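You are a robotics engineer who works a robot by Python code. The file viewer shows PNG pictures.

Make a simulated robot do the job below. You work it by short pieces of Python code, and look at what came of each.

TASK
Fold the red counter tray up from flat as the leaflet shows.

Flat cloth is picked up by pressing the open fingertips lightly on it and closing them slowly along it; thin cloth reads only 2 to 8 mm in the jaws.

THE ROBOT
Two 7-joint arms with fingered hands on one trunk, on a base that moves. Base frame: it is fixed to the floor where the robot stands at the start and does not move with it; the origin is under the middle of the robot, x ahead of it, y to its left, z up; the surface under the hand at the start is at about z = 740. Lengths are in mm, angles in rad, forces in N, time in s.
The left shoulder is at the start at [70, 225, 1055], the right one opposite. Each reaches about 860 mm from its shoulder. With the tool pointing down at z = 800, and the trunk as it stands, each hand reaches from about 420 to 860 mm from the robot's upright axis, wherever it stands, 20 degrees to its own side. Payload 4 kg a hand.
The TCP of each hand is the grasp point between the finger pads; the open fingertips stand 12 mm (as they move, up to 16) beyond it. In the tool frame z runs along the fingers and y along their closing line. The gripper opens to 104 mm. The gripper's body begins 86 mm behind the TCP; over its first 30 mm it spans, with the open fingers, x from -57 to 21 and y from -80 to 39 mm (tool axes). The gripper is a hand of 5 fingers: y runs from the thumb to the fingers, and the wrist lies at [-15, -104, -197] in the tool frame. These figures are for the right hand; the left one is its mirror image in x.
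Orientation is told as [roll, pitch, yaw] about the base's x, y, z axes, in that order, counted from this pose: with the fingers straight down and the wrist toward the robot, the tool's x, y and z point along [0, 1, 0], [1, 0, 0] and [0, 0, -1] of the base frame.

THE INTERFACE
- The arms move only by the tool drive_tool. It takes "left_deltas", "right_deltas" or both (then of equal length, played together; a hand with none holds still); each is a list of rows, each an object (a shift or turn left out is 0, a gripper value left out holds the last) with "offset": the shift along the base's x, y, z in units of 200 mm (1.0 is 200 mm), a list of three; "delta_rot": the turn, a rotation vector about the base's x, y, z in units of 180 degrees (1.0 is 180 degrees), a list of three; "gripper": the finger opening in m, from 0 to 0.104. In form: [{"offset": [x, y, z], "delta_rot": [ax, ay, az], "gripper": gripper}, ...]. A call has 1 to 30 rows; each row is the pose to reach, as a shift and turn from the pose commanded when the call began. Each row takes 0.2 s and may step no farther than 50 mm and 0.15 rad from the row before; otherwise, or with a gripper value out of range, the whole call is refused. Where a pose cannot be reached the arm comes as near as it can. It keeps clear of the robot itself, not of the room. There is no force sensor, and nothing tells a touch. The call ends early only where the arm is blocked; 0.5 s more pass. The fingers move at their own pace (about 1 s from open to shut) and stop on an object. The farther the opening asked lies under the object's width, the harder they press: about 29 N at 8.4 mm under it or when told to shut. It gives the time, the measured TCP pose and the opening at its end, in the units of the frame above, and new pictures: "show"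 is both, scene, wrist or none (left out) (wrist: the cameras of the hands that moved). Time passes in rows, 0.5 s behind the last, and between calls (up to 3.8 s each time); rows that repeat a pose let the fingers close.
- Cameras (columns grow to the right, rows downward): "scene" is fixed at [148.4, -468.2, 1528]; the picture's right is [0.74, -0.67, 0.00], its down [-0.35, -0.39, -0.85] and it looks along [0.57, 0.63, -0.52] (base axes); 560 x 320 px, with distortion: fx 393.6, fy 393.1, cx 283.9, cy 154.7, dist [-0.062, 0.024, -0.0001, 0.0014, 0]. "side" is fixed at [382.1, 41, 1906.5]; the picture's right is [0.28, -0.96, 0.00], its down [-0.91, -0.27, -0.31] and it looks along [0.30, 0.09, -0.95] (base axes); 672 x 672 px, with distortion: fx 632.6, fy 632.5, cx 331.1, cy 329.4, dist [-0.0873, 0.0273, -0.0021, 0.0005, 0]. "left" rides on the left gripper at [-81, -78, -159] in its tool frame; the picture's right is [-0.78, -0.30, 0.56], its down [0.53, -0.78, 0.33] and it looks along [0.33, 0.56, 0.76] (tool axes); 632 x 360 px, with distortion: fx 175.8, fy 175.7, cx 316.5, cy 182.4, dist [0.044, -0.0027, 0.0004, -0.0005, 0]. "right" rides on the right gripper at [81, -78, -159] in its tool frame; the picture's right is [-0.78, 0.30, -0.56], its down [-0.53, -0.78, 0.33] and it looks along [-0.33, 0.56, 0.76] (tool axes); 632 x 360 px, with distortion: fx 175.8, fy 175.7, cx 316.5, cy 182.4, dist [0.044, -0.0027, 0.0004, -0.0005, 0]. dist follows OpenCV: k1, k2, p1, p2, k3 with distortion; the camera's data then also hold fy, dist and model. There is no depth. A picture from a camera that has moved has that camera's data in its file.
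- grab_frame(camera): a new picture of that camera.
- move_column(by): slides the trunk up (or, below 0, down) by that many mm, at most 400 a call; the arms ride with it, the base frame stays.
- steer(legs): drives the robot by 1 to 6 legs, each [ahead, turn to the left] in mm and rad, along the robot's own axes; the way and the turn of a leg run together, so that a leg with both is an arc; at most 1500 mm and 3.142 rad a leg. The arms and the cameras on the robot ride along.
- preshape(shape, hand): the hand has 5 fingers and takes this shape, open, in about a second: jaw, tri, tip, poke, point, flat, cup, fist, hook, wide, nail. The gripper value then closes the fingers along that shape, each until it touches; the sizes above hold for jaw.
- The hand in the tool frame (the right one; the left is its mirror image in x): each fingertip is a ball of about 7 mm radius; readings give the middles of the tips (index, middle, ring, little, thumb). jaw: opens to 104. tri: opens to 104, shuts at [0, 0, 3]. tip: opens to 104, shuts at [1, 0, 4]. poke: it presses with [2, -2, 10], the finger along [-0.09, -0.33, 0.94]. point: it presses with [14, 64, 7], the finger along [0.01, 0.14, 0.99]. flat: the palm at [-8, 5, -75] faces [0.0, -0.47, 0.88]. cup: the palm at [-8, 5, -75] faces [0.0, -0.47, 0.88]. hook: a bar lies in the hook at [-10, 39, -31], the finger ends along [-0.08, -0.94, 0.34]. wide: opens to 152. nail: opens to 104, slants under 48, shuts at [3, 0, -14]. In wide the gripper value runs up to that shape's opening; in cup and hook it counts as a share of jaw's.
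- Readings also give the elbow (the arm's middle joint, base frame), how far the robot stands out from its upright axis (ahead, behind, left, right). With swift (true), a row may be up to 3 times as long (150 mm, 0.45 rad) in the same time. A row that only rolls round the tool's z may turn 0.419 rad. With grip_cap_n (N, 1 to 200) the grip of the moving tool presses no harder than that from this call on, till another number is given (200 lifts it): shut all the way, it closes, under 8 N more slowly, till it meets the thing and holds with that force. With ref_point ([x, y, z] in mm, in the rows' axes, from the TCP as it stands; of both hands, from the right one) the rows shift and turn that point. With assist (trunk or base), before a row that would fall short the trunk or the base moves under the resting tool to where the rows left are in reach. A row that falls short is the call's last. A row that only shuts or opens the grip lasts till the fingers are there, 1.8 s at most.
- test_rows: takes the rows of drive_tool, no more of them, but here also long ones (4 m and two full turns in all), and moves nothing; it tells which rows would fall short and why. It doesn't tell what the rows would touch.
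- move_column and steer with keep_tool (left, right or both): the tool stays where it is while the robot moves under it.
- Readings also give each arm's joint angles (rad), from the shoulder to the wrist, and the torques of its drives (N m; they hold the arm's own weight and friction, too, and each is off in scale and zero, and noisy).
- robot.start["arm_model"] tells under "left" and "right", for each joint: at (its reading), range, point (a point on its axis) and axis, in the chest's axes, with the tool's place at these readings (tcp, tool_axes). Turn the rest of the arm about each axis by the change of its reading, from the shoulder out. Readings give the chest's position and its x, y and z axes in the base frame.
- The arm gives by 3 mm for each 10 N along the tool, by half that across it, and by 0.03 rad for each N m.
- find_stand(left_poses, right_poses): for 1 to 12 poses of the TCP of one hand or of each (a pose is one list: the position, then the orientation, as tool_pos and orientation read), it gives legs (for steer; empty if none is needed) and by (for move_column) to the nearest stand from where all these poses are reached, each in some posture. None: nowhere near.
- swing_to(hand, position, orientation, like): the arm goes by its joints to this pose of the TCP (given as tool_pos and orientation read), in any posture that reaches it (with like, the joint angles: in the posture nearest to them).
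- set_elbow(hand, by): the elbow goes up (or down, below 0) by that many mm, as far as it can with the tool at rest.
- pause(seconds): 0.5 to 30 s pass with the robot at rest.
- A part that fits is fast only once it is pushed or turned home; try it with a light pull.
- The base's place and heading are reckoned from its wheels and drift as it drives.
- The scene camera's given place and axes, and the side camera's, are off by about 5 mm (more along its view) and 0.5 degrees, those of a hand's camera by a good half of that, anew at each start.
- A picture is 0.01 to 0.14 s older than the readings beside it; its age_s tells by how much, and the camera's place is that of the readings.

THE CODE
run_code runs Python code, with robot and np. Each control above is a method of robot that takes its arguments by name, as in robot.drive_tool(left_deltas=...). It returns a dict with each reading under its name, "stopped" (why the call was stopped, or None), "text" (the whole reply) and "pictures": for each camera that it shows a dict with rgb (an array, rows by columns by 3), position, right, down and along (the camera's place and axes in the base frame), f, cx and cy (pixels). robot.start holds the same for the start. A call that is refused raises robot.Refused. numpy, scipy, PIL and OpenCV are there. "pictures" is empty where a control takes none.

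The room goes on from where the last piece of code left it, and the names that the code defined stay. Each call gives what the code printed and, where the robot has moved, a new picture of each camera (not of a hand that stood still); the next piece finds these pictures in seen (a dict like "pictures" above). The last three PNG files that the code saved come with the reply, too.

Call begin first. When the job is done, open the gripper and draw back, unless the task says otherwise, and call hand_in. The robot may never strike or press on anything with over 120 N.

Request:
begin()

```text
The code runs in /workdir/runs/start0.
clock: 0.0
left_tool_pos: [384.5, 401.8, 983.4]
left_orientation: [-0.002, 0.0, -0.001]
left_opening: 103.6
left_shape: jaw
left_fingertips: [[-6.0, 58.1, 3.3], [11.1, 58.4, 4.2], [28.7, 60.3, -0.6], [42.8, 57.2, -18.9], [0.1, -59.1, 2.4]]
left_joint angles: [0.129, 1.243, 0.602, 2.251, 1.386, -1.796, 0.485]
left_joint torques: [7.06, 16.25, 7.56, 0.05, -0.37, 0.83, 0.01]
left_elbow: [100.3, 538.8, 960.3]
right_tool_pos: [608.9, -48.7, 1041.5]
right_orientation: [-0.001, 0.0, -0.001]
right_opening: 103.6
right_shape: jaw
right_fingertips: [[5.2, 58.5, 3.2], [-10.9, 58.6, 4.0], [-28.4, 59.2, 0.1], [-43.4, 56.7, -19.3], [-0.1, -59.5, 2.0]]
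right_joint angles: [1.538, 0.248, -0.922, 1.489, 0.843, -1.873, 0.904]
right_joint torques: [17.09, -0.07, 6.1, 1.61, -0.64, 0.51, -0.18]
right_elbow: [395.4, -289.4, 1058.2]
trunk travel left (down, up): [-550.0, 390.0]
robot x, y, heading: [2.4, 2.7, 0.003]
stands out: [685.0, 270.0, 616.0, 367.0]
chest position: [0.7, -0.2, 1054.1]
chest axes: [[1.0, 0.0, -0.0002], [0.0, 1.0, -0.0002], [0.0002, 0.0002, 1.0]]
at 0 s; pictures: scene, right, left, side
```

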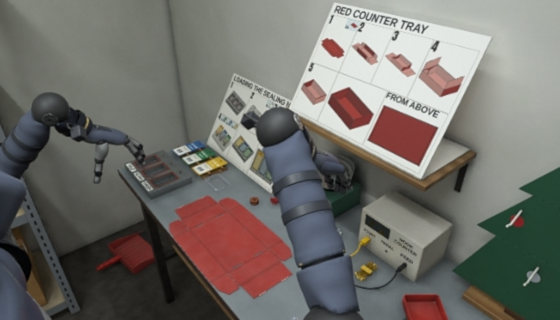

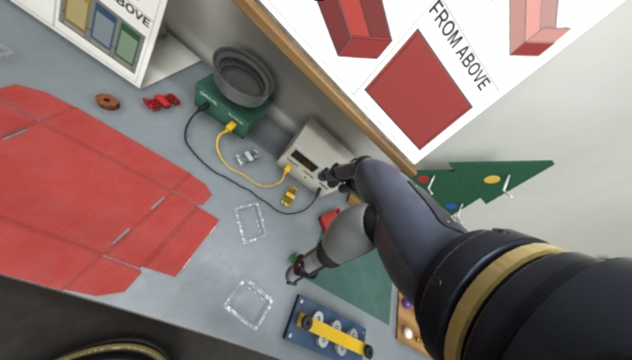

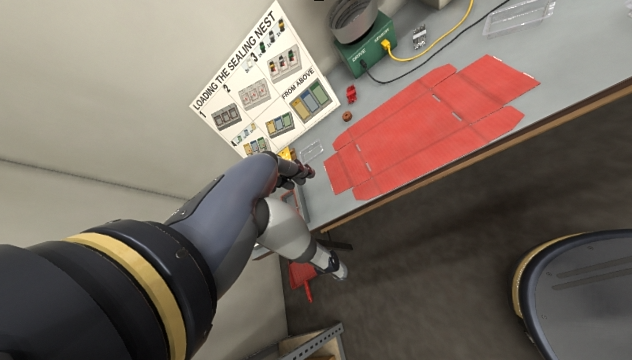

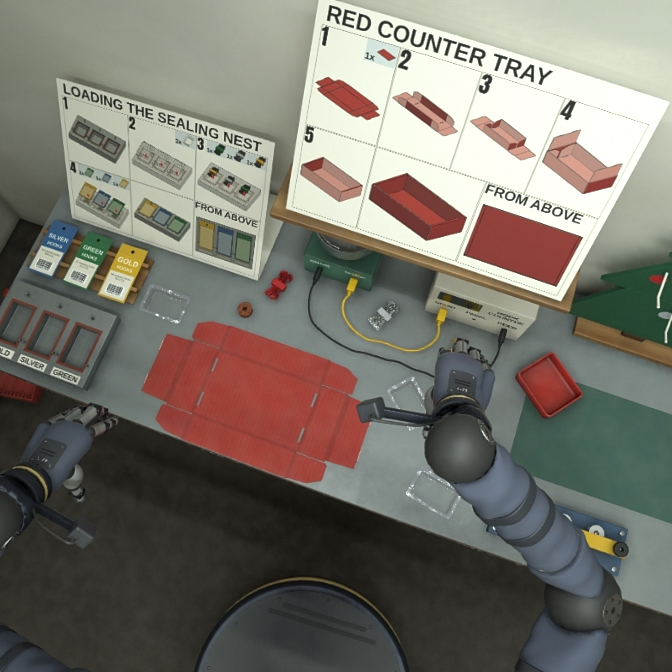

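```python
from PIL import Image
import cv2, json
print(robot.start.keys())
P=robot.start['pictures']
for k,v in P.items(): print(k,{a:(b if a!='rgb' else b.shape) for a,b in v.items()})
def crop(img,box,s,name):
    im=Image.fromarray(img).crop(box); im=im.resize((int(im.width*s),int(im.height*s)),Image.LANCZOS); im.save(name)
crop(P['side']['rgb'],(280,0,672,310),3.5,'a.png')
crop(P['side']['rgb'],(120,290,400,500),4.5,'b.png')
print(robot.start['arm_model'])
```

```text
dict_keys(['stopped', 'text', 'clock', 'left_tool_pos', 'left_orientation', 'left_opening', 'left_shape', 'left_fingertips', 'left_joint angles', 'left_joint torques', 'left_elbow', 'right_tool_pos', 'right_orientation', 'right_opening', 'right_shape', 'right_fingertips', 'right_joint angles', 'right_joint torques', 'right_elbow', 'trunk travel left (down, up)', 'robot x, y, heading', 'stands out', 'chest position', 'chest axes', 'pictures', 'arm_model'])
scene {'position': array([ 148.4, -468.2, 1528. ]), 'right': array([ 0.7395, -0.6732,  0.    ]), 'down': array([-0.3514, -0.3861, -0.8529]), 'along': array([ 0.5742,  0.6307, -0.5221]), 'f': 393.6, 'cx': 283.9, 'cy': 154.7, 'fy': 393.1, 'dist': array([-0.062 ,  0.024 , -0.0001,  0.0014,  0.    ]), 'model': 'radial', 'age_s': 0.033, 'rgb': (320, 560, 3)}
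right {'position': array([ 528.4,   32. , 1199.9]), 'right': array([ 0.2962, -0.7763,  0.5564]), 'down': array([-0.7773, -0.5344, -0.3318]), 'along': array([ 0.5549, -0.3342, -0.7618]), 'f': 175.8, 'cx': 316.5, 'cy': 182.4, 'fy': 175.7, 'dist': array([ 0.044 , -0.0027,  0.0004, -0.0005,  0.    ]), 'model': 'radial', 'age_s': 0.039, 'rgb': (360, 632, 3)}
left {'position': array([ 307.7,  322.7, 1143.9]), 'right': array([-0.2966, -0.7756, -0.5571]), 'down': array([-0.7762,  0.5356, -0.3325]), 'along': array([ 0.5563,  0.3339, -0.761 ]), 'f': 175.8, 'cx': 316.5, 'cy': 182.4, 'fy': 175.7, 'dist': array([ 0.044 , -0.0027,  0.0004, -0.0005,  0.    ]), 'model': 'radial', 'age_s': 0.023, 'rgb': (360, 632, 3)}
side {'position': array([ 382.1,   41. , 1906.5]), 'right': array([ 0.2814, -0.9596,  0.    ]), 'down': array([-0.9123, -0.2675, -0.31  ]), 'along': array([ 0.2975,  0.0872, -0.9507]), 'f': 632.6, 'cx': 331.1, 'cy': 329.4, 'fy': 632.5, 'dist': array([-0.0873,  0.0273, -0.0021,  0.0005,  0.    ]), 'model': 'radial', 'age_s': 0.036, 'rgb': (672, 672, 3)}
{'left': {'at': [0.12898, 1.24302, 0.60284, 2.25165, 1.38527, -1.79525, 0.48468], 'range': [[-1.15192, 2.96706], [-0.40143, 2.56563], [-2.56563, 2.56563], [0.03491, 2.51327], [-2.86234, 2.86234], [-2.00713, 2.00713], [-3.00197, 3.00197]], 'point': [[69.8, 154.8, 0.1], [69.8, 224.8, 0.1], [73.9, 318.6, -31.5], [98.5, 540.9, -92.4], [163.6, 512.9, -20.2], [280.5, 417.1, 126.7], [313.7, 417.1, 82.8]], 'axis': [[0.0, -1.0, -0.0002], [0.9917, 0.0, 0.1288], [-0.0415, -0.9468, 0.3191], [0.6627, -0.265, -0.7004], [-0.5549, 0.4542, -0.697], [-0.372, -0.8848, -0.2805], [-0.6019, -0.0001, 0.7985]], 'slides': [False, False, False, False, False, False, False], 'tcp': [385.0, 402.2, -70.5], 'tool_axes': [[0.0, 1.0, 0.0002], [1.0, 0.0, 0.0002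], [0.0002, 0.0002, -1.0]]}, 'right': {'at': [1.53711, 0.24766, -0.92241, 1.48946, 0.84299, -1.87239, 0.90391], 'range': [[-1.15192, 2.96706], [-0.40143, 2.56563], [-2.56563, 2.56563], [0.03491, 2.51327], [-2.86234, 2.86234], [-2.00713, 2.00713], [-3.00197, 3.00197]], 'point': [[69.8, -155.2, 0.1], [69.8, -225.2, 0.0], [165.8, -249.4, -3.2], [393.9, -290.6, 1.2], [442.0, -222.3, 58.4], [503.9, -64.2, 183.3], [536.9, -64.2, 139.4]], 'axis': [[0.0, -1.0, -0.0002], [-0.0335, 0.0002, -0.9994], [0.969, -0.2451, -0.0326], [-0.1212, -0.5857, 0.8014], [0.2935, 0.7501, 0.5926], [0.6274, -0.6189, 0.4726], [0.6014, -0.0004, -0.7989]], 'slides': [False, False, False, False, False, False, False], 'tcp': [608.2, -49.3, -14.0], 'tool_axes': [[0.0005, 1.0, -0.0001], [1.0, -0.0005, -0.0005], [-0.0005, -0.0001, -1.0]]}}
at 0 s; pictures: a.png, b.png
```

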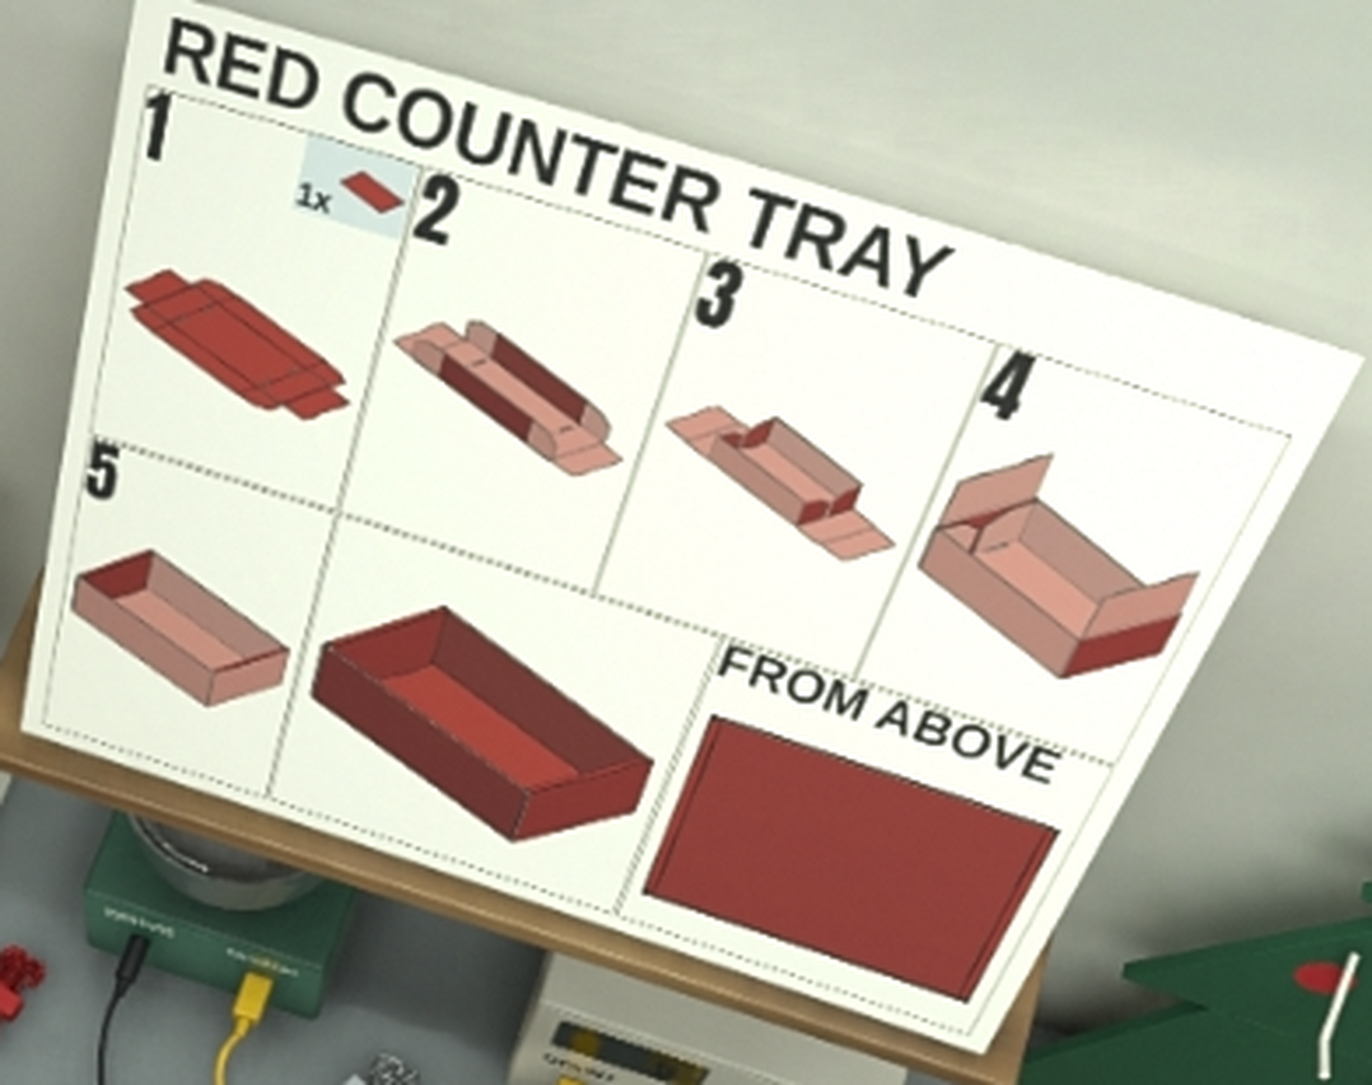

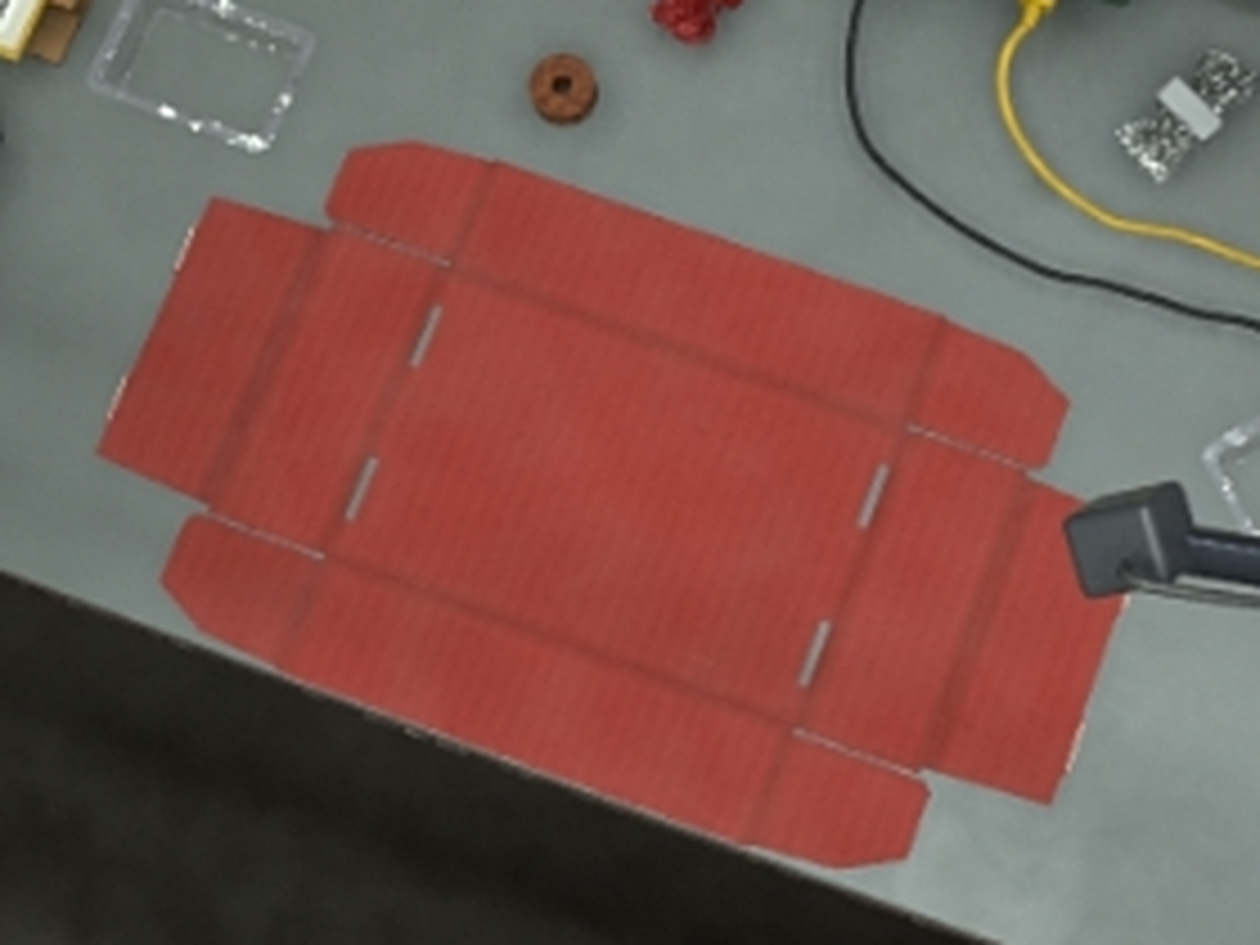

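```python
from PIL import ImageDraw
from scipy.spatial.transform import Rotation as Rot
def camK(c): return np.array([[c['f'],0,c['cx']],[0,c['fy'],c['cy']],[0,0,1.]])
def camR(c): return np.array([c['right'],c['down'],c['along']])
def proj(c,pts):
    pts=np.asarray(pts,float).reshape(-1,3)
    q=(pts-c['position'])@camR(c).T
    x=q[:,0]/q[:,2]; y=q[:,1]/q[:,2]
    k1,k2,p1,p2,k3=c['dist']; r2=x*x+y*y
    d=1+k1*r2+k2*r2**2+k3*r2**3
    xd=x*d+2*p1*x*y+p2*(r2+2*x*x); yd=y*d+p1*(r2+2*y*y)+2*p2*x*y
    u=np.stack([xd*c['f']+c['cx'],yd*c['fy']+c['cy']],1)
    u[(q[:,2]<=1)|(r2>9)]=-1e4
    return u
def ray(c,uv):
    n=cv2.undistortPointsIter(np.array([[uv]],float),camK(c),np.array(c['dist']),None,None,(3,100,1e-9))[0,0]
    d=camR(c).T@np.array([n[0],n[1],1.]); return d/np.linalg.norm(d)
def unp(c,uv,z=740):
    d=ray(c,uv); t=(z-c['position'][2])/d[2]; return c['position']+t*d
def tri(obs):
    A=np.zeros((3,3));b=np.zeros(3)
    for c,uv in obs:
        d=ray(c,uv);M=np.eye(3)-np.outer(d,d);A+=M;b+=M@c['position']
    p=np.linalg.solve(A,b)
    return p,[np.round(proj(c,p)[0]-uv,1) for c,uv in obs]
def ortho(c,name,xr=(400,800),yr=(-100,480),z=740,s=2.2,grid=50):
    # image: up=+x, left=+y
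    W=int((yr[1]-yr[0])*s);H=int((xr[1]-xr[0])*s)
    yy=yr[1]-(np.arange(W))/s; xx=xr[1]-(np.arange(H))/s
    Y,X=np.meshgrid(yy,xx)
    u=proj(c,np.stack([X,Y,np.full_like(X,z)],-1)).reshape(H,W,2).astype(np.float32)
    im=cv2.remap(c['rgb'],u[...,0],u[...,1],cv2.INTER_CUBIC)
    im=Image.fromarray(im);d=ImageDraw.Draw(im)
    if grid:
        for x in range(int(np.ceil(xr[0]/grid)*grid),xr[1]+1,grid):
            v=(xr[1]-x)*s; d.line([(0,v),(12,v)],fill='yellow'); d.text((14,v-5),str(x),fill='yellow')
            for y in range(int(np.ceil(yr[0]/grid)*grid),yr[1]+1,grid):
                w=(yr[1]-y)*s; d.line([(w-3,v),(w+3,v)],fill='cyan'); d.line([(w,v-3),(w,v+3)],fill='cyan')
        for y in range(int(np.ceil(yr[0]/grid)*grid),yr[1]+1,grid):
            w=(yr[1]-y)*s; d.text((w-8,2),str(y),fill='yellow')
    if name: im.save(name)
    return im
ortho(P['side'],'a.png');ortho(P['left'],'b.png');ortho(P['right'],'c.png')
```

```text
at 0 s; pictures: a.png, b.png, c.png
```

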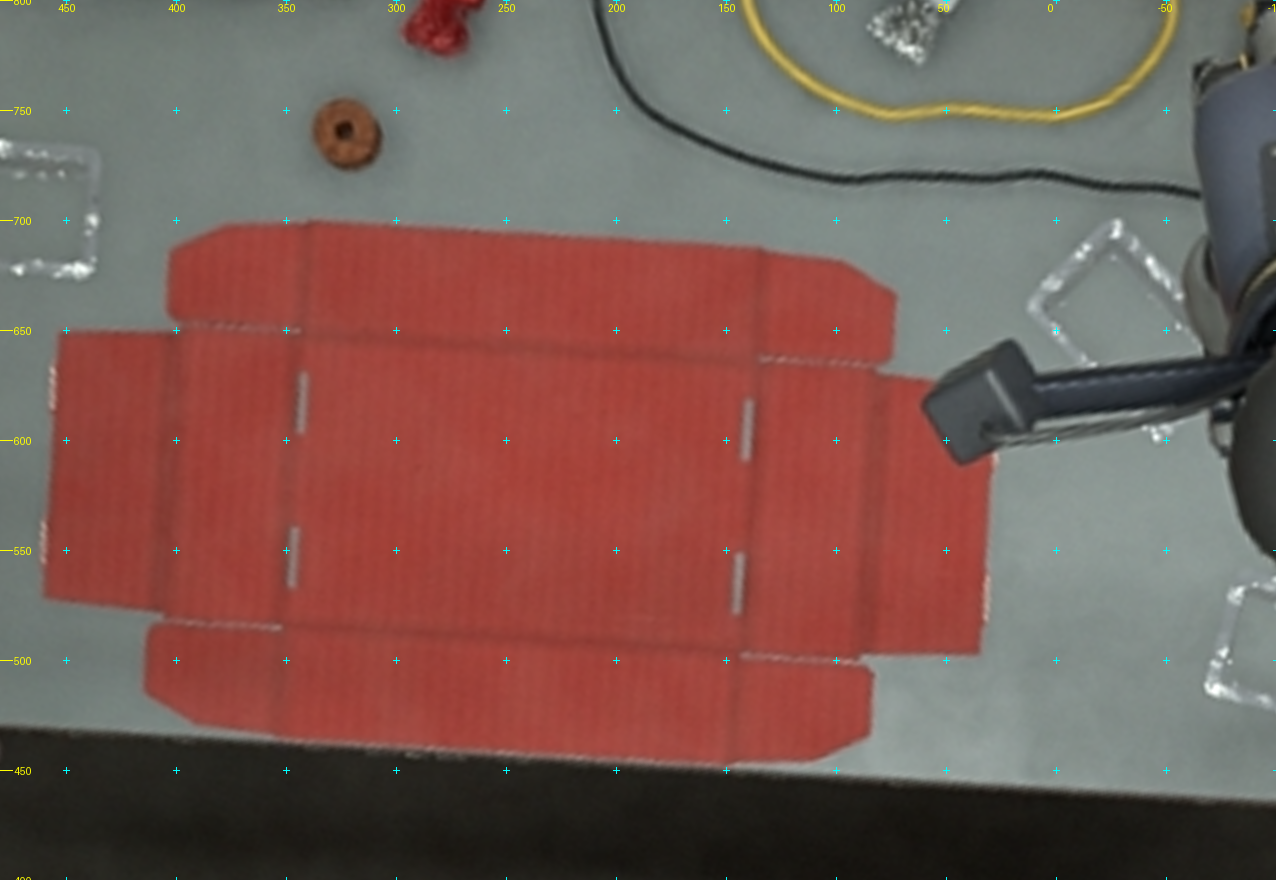

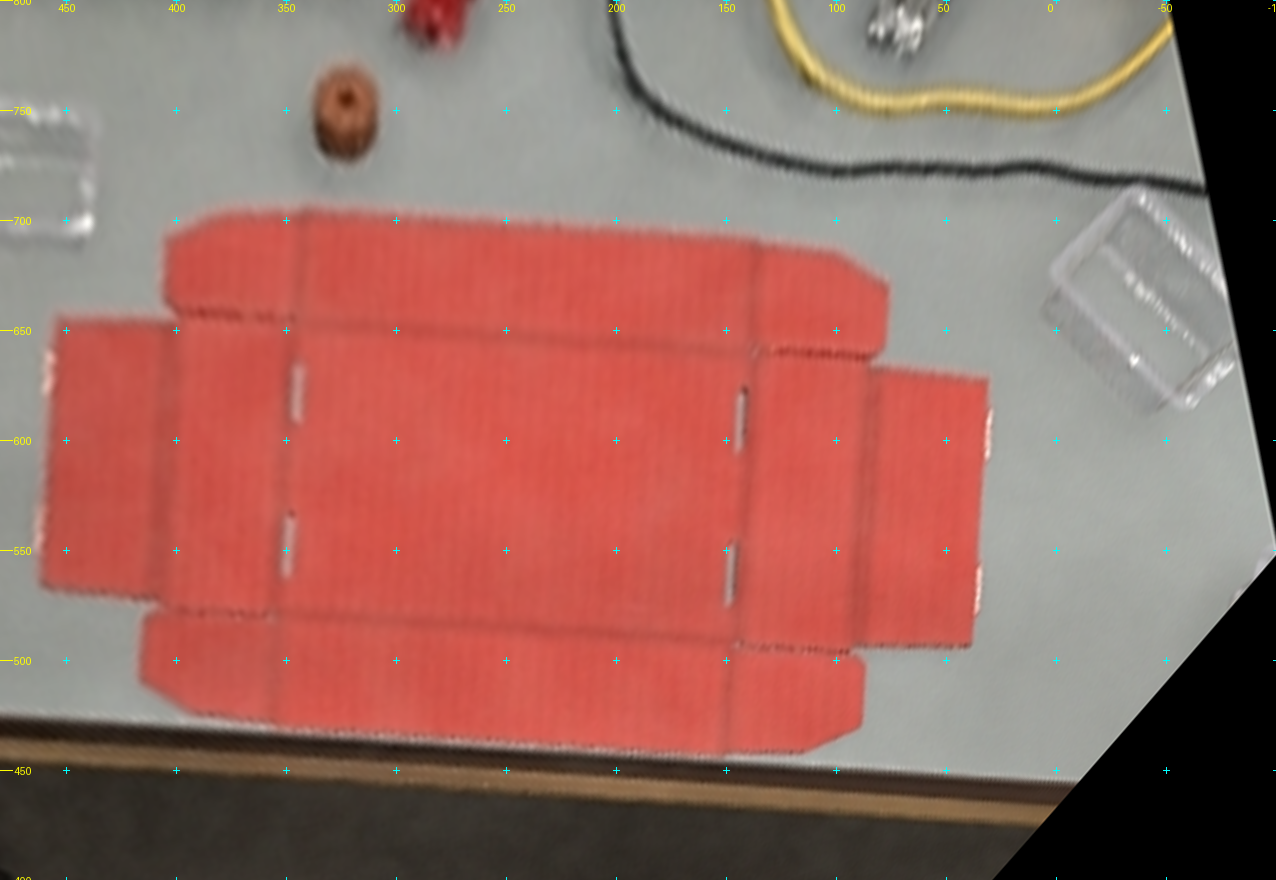

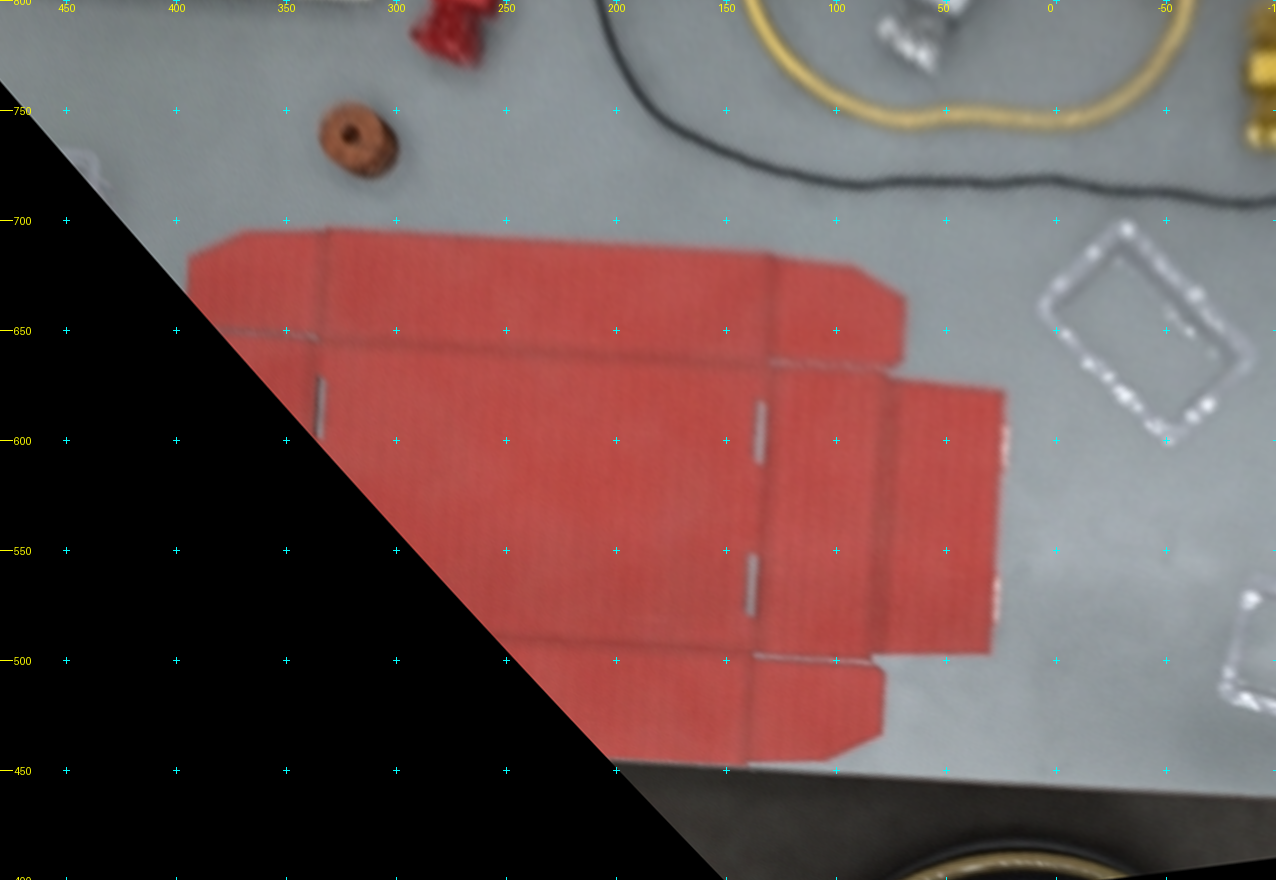

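```python
print('rack foot scene',unp(P['scene'],(75,308),0), 'left cam',unp(P['left'],(340,325),0), unp(P['left'],(342,358),0))
print('shelf corner R',tri([(P['scene'],(425,183)),(P['side'],(571,303))]))
print('leaflet BR',tri([(P['scene'],(421,179)),(P['side'],(561,301)),(P['right'],(416,165))]))
print('leaflet TR',tri([(P['scene'],(492,36)),(P['side'],(669,101))]))
print('nest leaflet TL',tri([(P['scene'],(233,74)),(P['side'],(57,79)),(P['left'],(189,109))]))
# table height by slot triangulation
for nm,xy in dict(s1=((617,343),(621.5,345),(615,334.5)),s2=((605,140.5),(610,143.5),(604,135)),s3=((535,145),(540,148),(534.5,138.5))).items():
    obs=[(P[k],proj(P[k],[p[0],p[1],740])[0]) for k,p in zip(('side','left','right'),xy)]
    print(nm,tri(obs),tri(obs[1:]))
crop(P['scene']['rgb'],(100,130,340,320),5,'a.png')
crop(P['left']['rgb'],(300,30,560,220),5,'b.png')
ortho(P['side'],'c.png',xr=(300,1000),yr=(-400,800),s=1.1,grid=100)
```

```text
rack foot scene [ 202.63427376 1024.18538171    0.        ] left cam [ 208.30283068 1006.90481928    0.        ] [  79.54913937 1053.39028683    0.        ]
shelf corner R (array([ 770.46146469, -194.82186141, 1083.67420825]), [array([ 0.6, -0.2]), array([-0.7,  0.4])])
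leaflet BR (array([ 772.04119638, -182.75640621, 1078.88443039]), [array([-0.9,  2.8]), array([-0. ,  0.4]), array([ 2.7, -3.1])])
leaflet TR (array([ 918.25001405, -191.32763953, 1342.04177942]), [array([-0.7,  0.4]), array([ 1.2, -0.6])])
nest leaflet TL (array([ 976.01845649,  729.28178748, 1002.80736019]), [array([0.3, 1.3]), array([-2.8, -0.4]), array([-0.5, -1.2])])
s1 (array([618.70669147, 342.61322198, 736.31615924]), [array([ 0.8, -0.3]), array([1.7, 0.8]), array([-2.9, -3.6])]) (array([619.44030648, 342.03091789, 735.87819445]), [array([1.8, 0.6]), array([-1.5, -3.4])])
s2 (array([607.05059842, 139.88101736, 737.26112384]), [array([ 0.7, -0.6]), array([2.6, 0.3]), array([-1.3, -2.2])]) (array([608.40647501, 139.28335038, 736.05900004]), [array([2.4, 0.2]), array([-0.4, -2.4])])
s3 (array([537.17158594, 143.95924108, 736.33674308]), [array([ 1. , -0.7]), array([3.1, 0.5]), array([-1.7, -2.6])]) (array([538.43464063, 143.06887711, 735.1740356 ]), [array([3. , 0.2]), array([-0.2, -3. ])])
at 0 s; pictures: a.png, b.png, c.png
```

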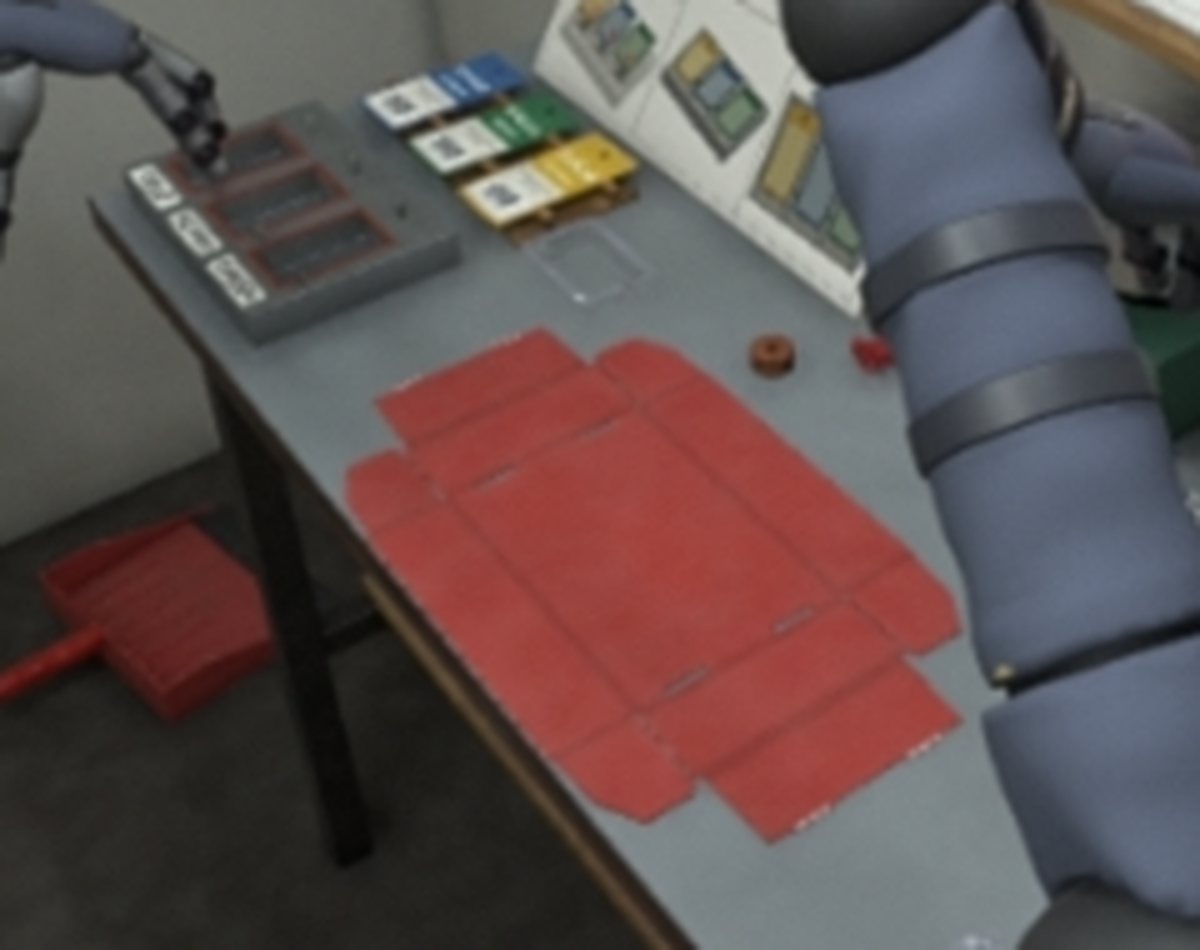

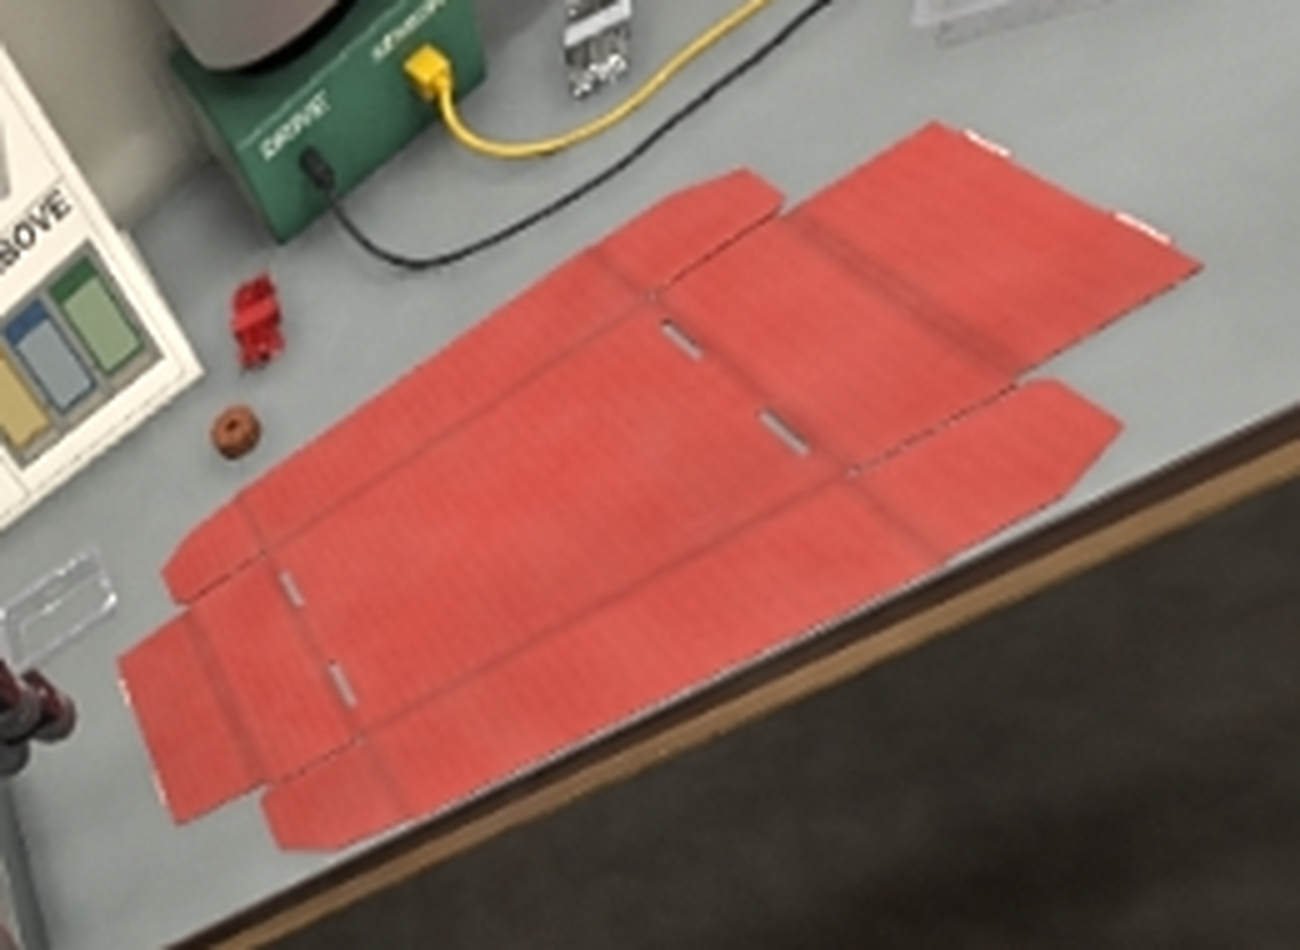

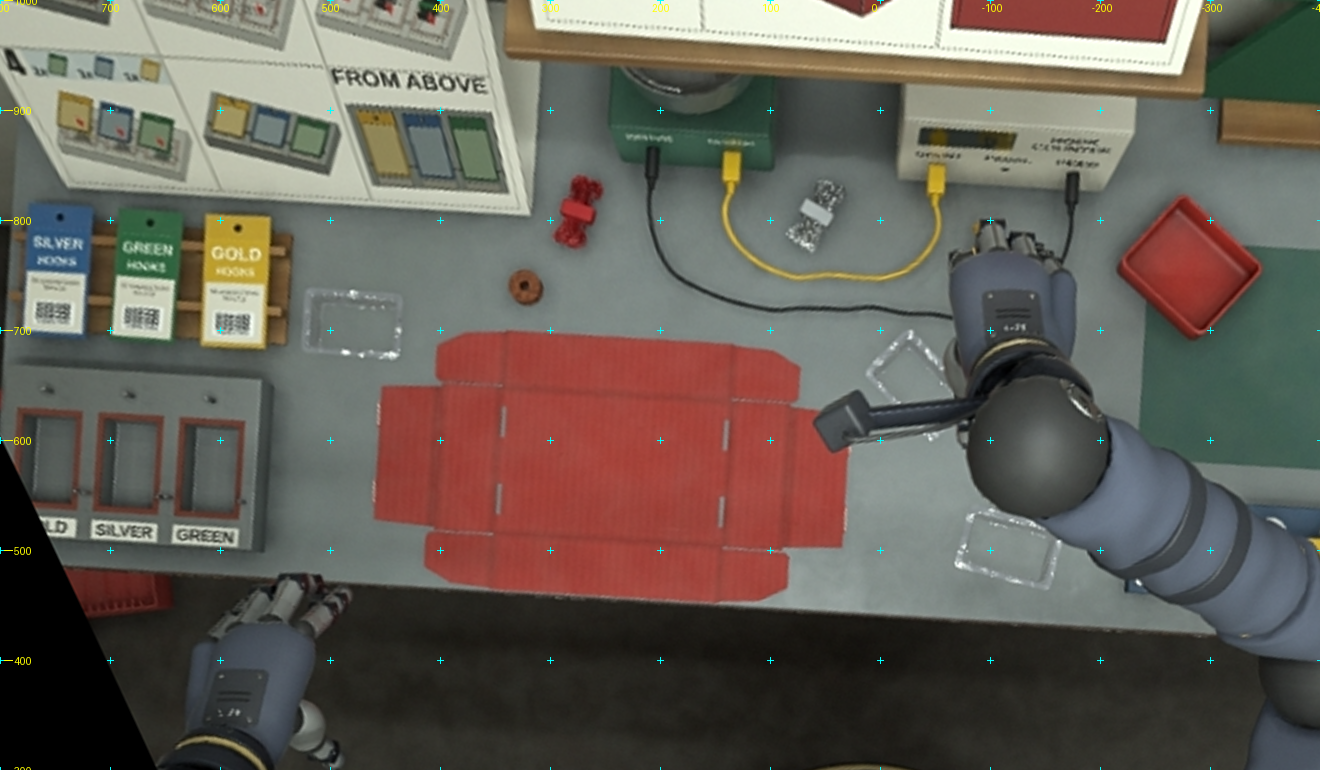

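```python
R0=np.array([[0,1,0],[1,0,0],[0,0,-1.]]).T
def Rof(rpy): return Rot.from_euler('xyz',rpy).as_matrix()@R0
def rpyof(R): return Rot.from_matrix(R@R0.T).as_euler('xyz')
def Rd(r=0,p=0,y=0): return Rof(np.radians([r,p,y]))
def rot(ax,deg): ax=np.array(ax,float); return Rot.from_rotvec(ax/np.linalg.norm(ax)*np.radians(deg)).as_matrix()
last=dict(robot.start); cmd={}
def sync(h=None):
    for k in ([h] if h else ['left','right']):
        g=cmd[k][2] if k in cmd else 104
        cmd[k]=[np.array(last[k+'_tool_pos'],float),Rof(last[k+'_orientation']),g]
sync()
def upd(r):
    for k,v in r.items():
        if k!='pictures': last[k]=v
    return r
def st(hs=('left','right')):
    for h in hs:
        p=np.array(last[h+'_tool_pos']);R=Rof(last[h+'_orientation'])
        print(h,p,'rpy',np.degrees(last[h+'_orientation']).round(1),'open',last[h+'_opening'],last[h+'_shape'],'err',(p-cmd[h][0]).round(1),np.degrees(Rot.from_matrix(R@cmd[h][1].T).as_rotvec()).round(1))
def tips(h):
    p=np.array(last[h+'_tool_pos']);R=Rof(last[h+'_orientation'])
    return p+np.array(last[h+'_fingertips'])@R.T
def interp(a,b,n):
    rv=Rot.from_matrix(b[1]@a[1].T).as_rotvec()
    return [[a[0]+(b[0]-a[0])*t,Rot.from_rotvec(rv*t).as_matrix()@a[1],a[2]+(b[2]-a[2])*t] for t in np.arange(1,n+1)/n]
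def nsteps(a,b,step,rs):
    return max(1,int(np.ceil(max(np.linalg.norm(b[0]-a[0])/step,Rot.from_matrix(b[1]@a[1].T).magnitude()/rs)-1e-6)))
def fill(h,w,prev):
    w=list(w)+[None]*(3-len(w))
    return [prev[0].copy() if w[0] is None else np.array(w[0],float),prev[1] if w[1] is None else w[1],prev[2] if w[2] is None else float(w[2])]
def plan(W,step,rs):
    rows={h:[] for h in W}; prev={h:cmd[h] for h in W}
    for i in range(max(len(w) for w in W.values())):
        tg={h:(fill(h,W[h][i],prev[h]) if i<len(W[h]) else prev[h]) for h in W}
        n=max(nsteps(prev[h],tg[h],step,rs) for h in W)
        for h in W: rows[h]+=interp(prev[h],tg[h],n)
        prev=tg
    return rows
def todelta(h,rows,grip=True):
    out=[]
    for p,R,g in rows:
        d={'offset':((p-cmd[h][0])/200).tolist(),'delta_rot':(Rot.from_matrix(R@cmd[h][1].T).as_rotvec()/np.pi).tolist()}
        if grip: d['gripper']=float(np.clip(g,0,152))/1000
        out.append(d)
    return out
def go(left=None,right=None,step=30,rs=0.12,quiet=False,**kw):
    W={h:w for h,w in (('left',left),('right',right)) if w is not None}
    rows=plan(W,step,rs); n=len(next(iter(rows.values())))
    for i in range(0,n,30):
        a={h+'_deltas':todelta(h,rows[h][i:i+30],grip=any(abs(r[2]-cmd[h][2])>1e-6 for r in rows[h][i:i+30])) for h in W}
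        r=upd(robot.drive_tool(**a,**kw))
        for h in W: cmd[h]=list(rows[h][i:i+30][-1])
        if r['stopped']:
            print('STOPPED',r['stopped']); print(r['text'][:600]); st(W); 
            raise RuntimeError('stopped')
    if not quiet: st(W)
    return r
def test(left=None,right=None):
    W={h:w for h,w in (('left',left),('right',right)) if w is not None}
    rows=plan(W,1e4,3)
    r=robot.test_rows(**{h+'_deltas':todelta(h,rows[h],False) for h in W}); print(r['text'][:900]); return r
def grab(c): return robot.grab_frame(camera=c)['pictures'][c]
go(right=[([420,-300,1000],Rd())],left=[([380,400,1000],Rd(0,0,60))])
print(last['left_joint angles'],last['right_joint angles'],last['stands out'],last['left_elbow'],last['right_elbow'])
print(last['text'])
```

```text
left [ 379.3  400.  1001.6] rpy [ 0.3  0.1 59.9] open 103.6 jaw err [-0.7  0.   1.6] [ 0.1  0.3 -0.1]
right [ 418.3 -300.4  998.9] rpy [-0.1 -0.1 -0.1] open 103.7 jaw err [-1.7 -0.4 -1.1] [-0.1 -0.1 -0.1]
[-0.026, 1.93, 0.433, 2.293, 1.475, -1.785, 1.782] [1.534, 1.361, -0.948, 2.3, 1.438, -1.621, 0.894] [495.0, 270.0, 609.0, 617.0] [89.0, 530.3, 1176.0] [153.9, -542.6, 1058.4]
clock: 2.7
left_tool_pos: [379.3, 400.0, 1001.6]
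left_orientation: [0.005, 0.001, 1.046]
left_opening: 103.6
left_shape: jaw
left_fingertips: [[-6.0, 58.1, 3.3], [11.1, 58.4, 4.2], [28.7, 60.3, -0.6], [42.8, 57.2, -18.9], [0.1, -59.1, 2.4]]
left_joint angles: [-0.026, 1.93, 0.433, 2.293, 1.475, -1.785, 1.782]
left_joint torques: [6.75, 14.58, 8.5, -3.85, -0.86, -0.03, -0.08]
left_elbow: [89.0, 530.3, 1176.0]
right_tool_pos: [418.3, -300.4, 998.9]
right_orientation: [-0.001, -0.002, -0.001]
right_opening: 103.7
right_shape: jaw
right_fingertips: [[5.2, 58.5, 3.2], [-10.9, 58.6, 4.0], [-28.4, 59.2, 0.1], [-43.4, 56.7, -19.3], [-0.1, -59.5, 2.0]]
right_joint angles: [1.534, 1.361, -0.948, 2.3, 1.438, -1.621, 0.894]
right_joint torques: [7.68, 0.38, 5.81, -1.75, -0.58, 0.48, -0.09]
right_elbow: [153.9, -542.6, 1058.4]
left joints allow a turn about the tool's z of: [2.793, -1.571]
right joints allow a turn about the tool's z of: [2.269, -3.665]
trunk travel left (down, up): [-550.0, 390.0]
robot x, y, heading: [2.4, 2.7, 0.003]
stands out: [495.0, 270.0, 609.0, 617.0]
chest position: [0.1, 0.1, 1051.4]
chest axes: [[1.0, 0.0, 0.0003], [0.0, 1.0, 0.0002], [-0.0003, -0.0002, 1.0]]
at 3 s; pictures: scene, right, left, side
```

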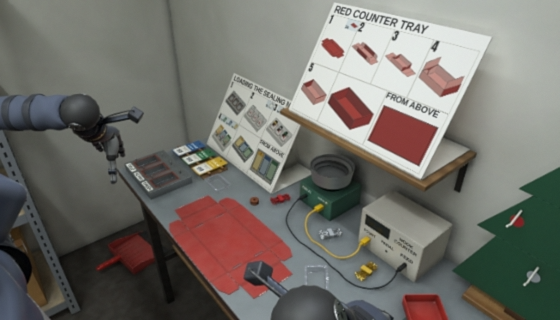

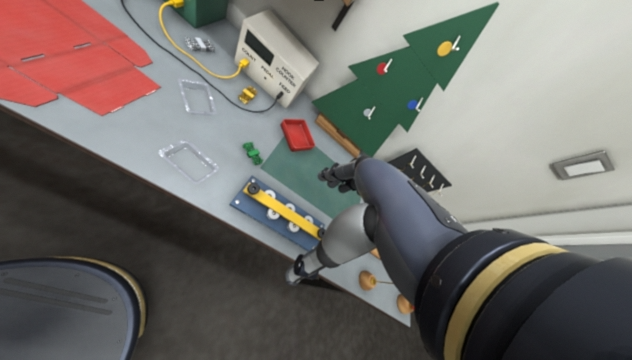

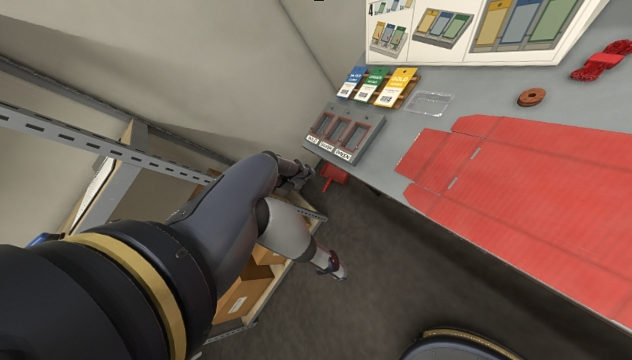

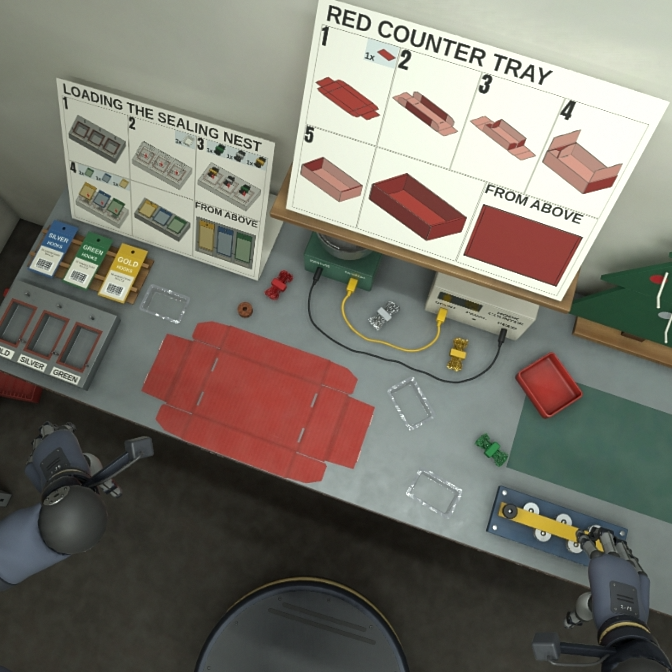

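```python
ref_side=seen['side']; ref_scene=seen['scene']
print(unp(seen['left'],(250,328),0),unp(seen['left'],(230,359),0),unp(seen['left'],(400,359),0))
go(left=[([420,280,1000],Rd(0,-25,0))],right=[([420,-280,1000],Rd(0,-25,0))])
for h in ('left','right'):
    r=upd(robot.set_elbow(hand=h,by=-200)); print(r['stopped'],last[h+'_elbow'],last[h+'_joint angles'])
print(last['stands out']); st()
```

```text
[-846.8404312  1085.13690385    0.        ] [-1123.93262926  1094.59133514     0.        ] [-107.61350524  265.45891044    0.        ]
left [ 399.8  343.8 1001.2] rpy [ -3.3 -11.9  32.3] open 103.6 jaw err [-20.2  63.8   1.2] [-6.8 11.9 31.1]
right [ 417.8 -290.4 1000.4] rpy [ -0.1 -12.5   0.1] open 103.7 jaw err [ -2.2 -10.4   0.4] [-0.1 12.5  0.1]
None [118.9, 554.8, 1087.7] [-0.953, 1.689, 1.484, 2.513, 1.175, -1.768, 1.497]
None [215.5, -490.8, 933.1] [0.75, 0.939, 0.007, 2.477, 1.065, -1.977, 0.761]
[490.0, 270.0, 616.0, 573.0]
left [ 400.7  343.1 1001.4] rpy [ -3.4 -11.8  32.5] open 103.6 jaw err [-19.3  63.1   1.4] [-6.9 11.9 31.3]
right [ 417.9 -290.8 1000.3] rpy [ -0.1 -12.5   0.1] open 103.7 jaw err [ -2.1 -10.8   0.3] [-0.1 12.5  0. ]
at 8 s; pictures: scene, right, left, side
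```

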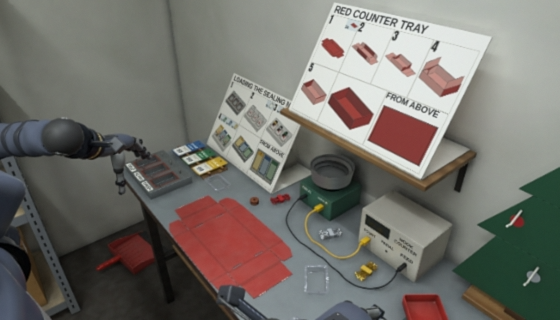

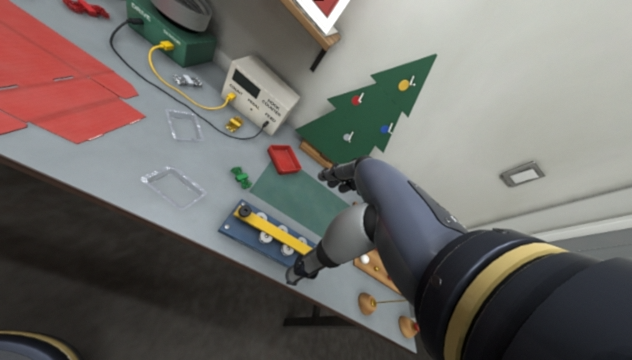

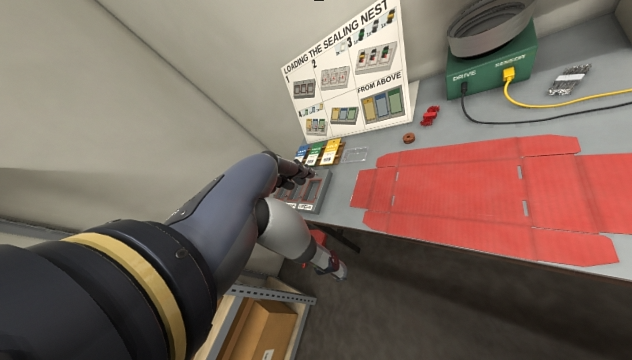

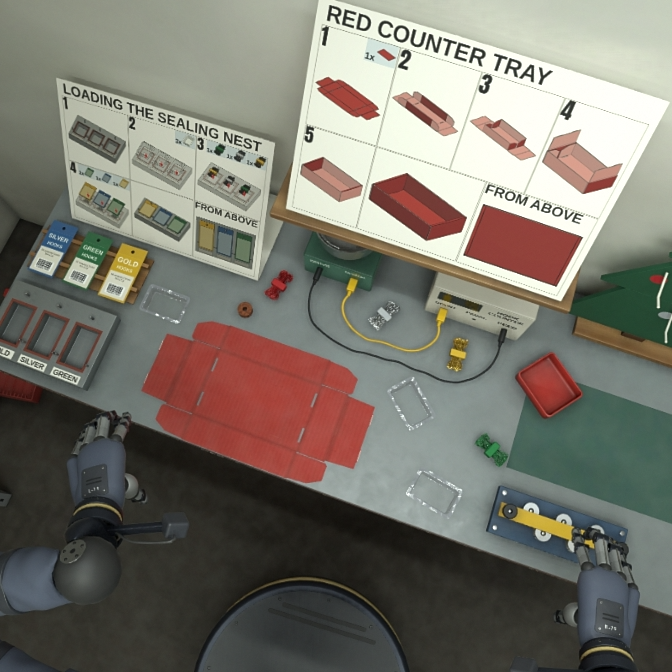

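```python
sync()
def go(left=None,right=None,step=30,rs=0.12,quiet=False,**kw):
    W={h:w for h,w in (('left',left),('right',right)) if w is not None}
    rows=plan(W,step,rs); n=len(next(iter(rows.values())))
    for i in range(0,n,30):
        a={h+'_deltas':todelta(h,rows[h][i:i+30],grip=any(abs(r[2]-cmd[h][2])>1e-6 for r in rows[h][i:i+30])) for h in W}
        r=upd(robot.drive_tool(**a,**kw))
        for h in W: cmd[h]=list(rows[h][i:i+30][-1])
        extra=[l for l in r['text'].split('\n') if not any(l.startswith(s) for s in ('clock','left_','right_','left joints','right joints','trunk travel','robot x','stands out','chest'))]
        ek=[k for k in r if k not in robot.start and 'joints allow' not in k]
        if extra or ek: print('EXTRA',extra,ek)
        bad=any(np.linalg.norm(np.array(last[h+'_tool_pos'])-cmd[h][0])>12 or Rot.from_matrix(Rof(last[h+'_orientation'])@cmd[h][1].T).magnitude()>0.1 for h in W)
        if r['stopped'] or bad or any('short' in l for l in extra):
            print('STOPPED',r['stopped'],'bad',bad); st(W)
            for h in W: sync(h)
            raise RuntimeError('stopped')
    if not quiet: st(W)
    return r
go(left=[([470,330,1000],Rd(0,0,0))],right=[([470,-330,1000],Rd(0,0,0))])
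for h in ('left','right'):
    r=upd(robot.set_elbow(hand=h,by=-200)); print(r['stopped'],last[h+'_elbow'],last[h+'_joint angles'])
print(last['stands out']); st()
r=upd(robot.steer(legs=[[0,0.6]])); print(r['stopped'],last['robot x, y, heading'])
```

```text
left [ 468.9  330.9 1000.2] rpy [ 0.  -0.1 -0.1] open 103.6 jaw err [-1.1  0.9  0.2] [-0.  -0.1 -0.1]
right [ 471.  -330.8  998.7] rpy [ 0.2 -0.1  0.1] open 103.7 jaw err [ 1.  -0.8 -1.3] [ 0.2 -0.1  0.1]
None [148.1, 544.9, 1095.5] [-1.122, 1.778, 1.573, 2.115, 1.436, -1.426, 0.761]
None [244.6, -486.4, 950.3] [0.927, 0.932, -0.168, 2.112, 1.096, -2.0, 0.581]
[547.0, 270.0, 612.0, 569.0]
left [ 468.8  330.8 1000.6] rpy [ 0.  -0.2 -0.1] open 103.6 jaw err [-1.2  0.8  0.6] [-0.  -0.2 -0.1]
right [ 471.2 -330.9  998.6] rpy [ 0.2 -0.1  0.1] open 103.7 jaw err [ 1.2 -0.9 -1.4] [ 0.2 -0.1  0.1]
None [-1.2, -2.0, 0.632]
at 14 s; pictures: scene, right, left, side
```

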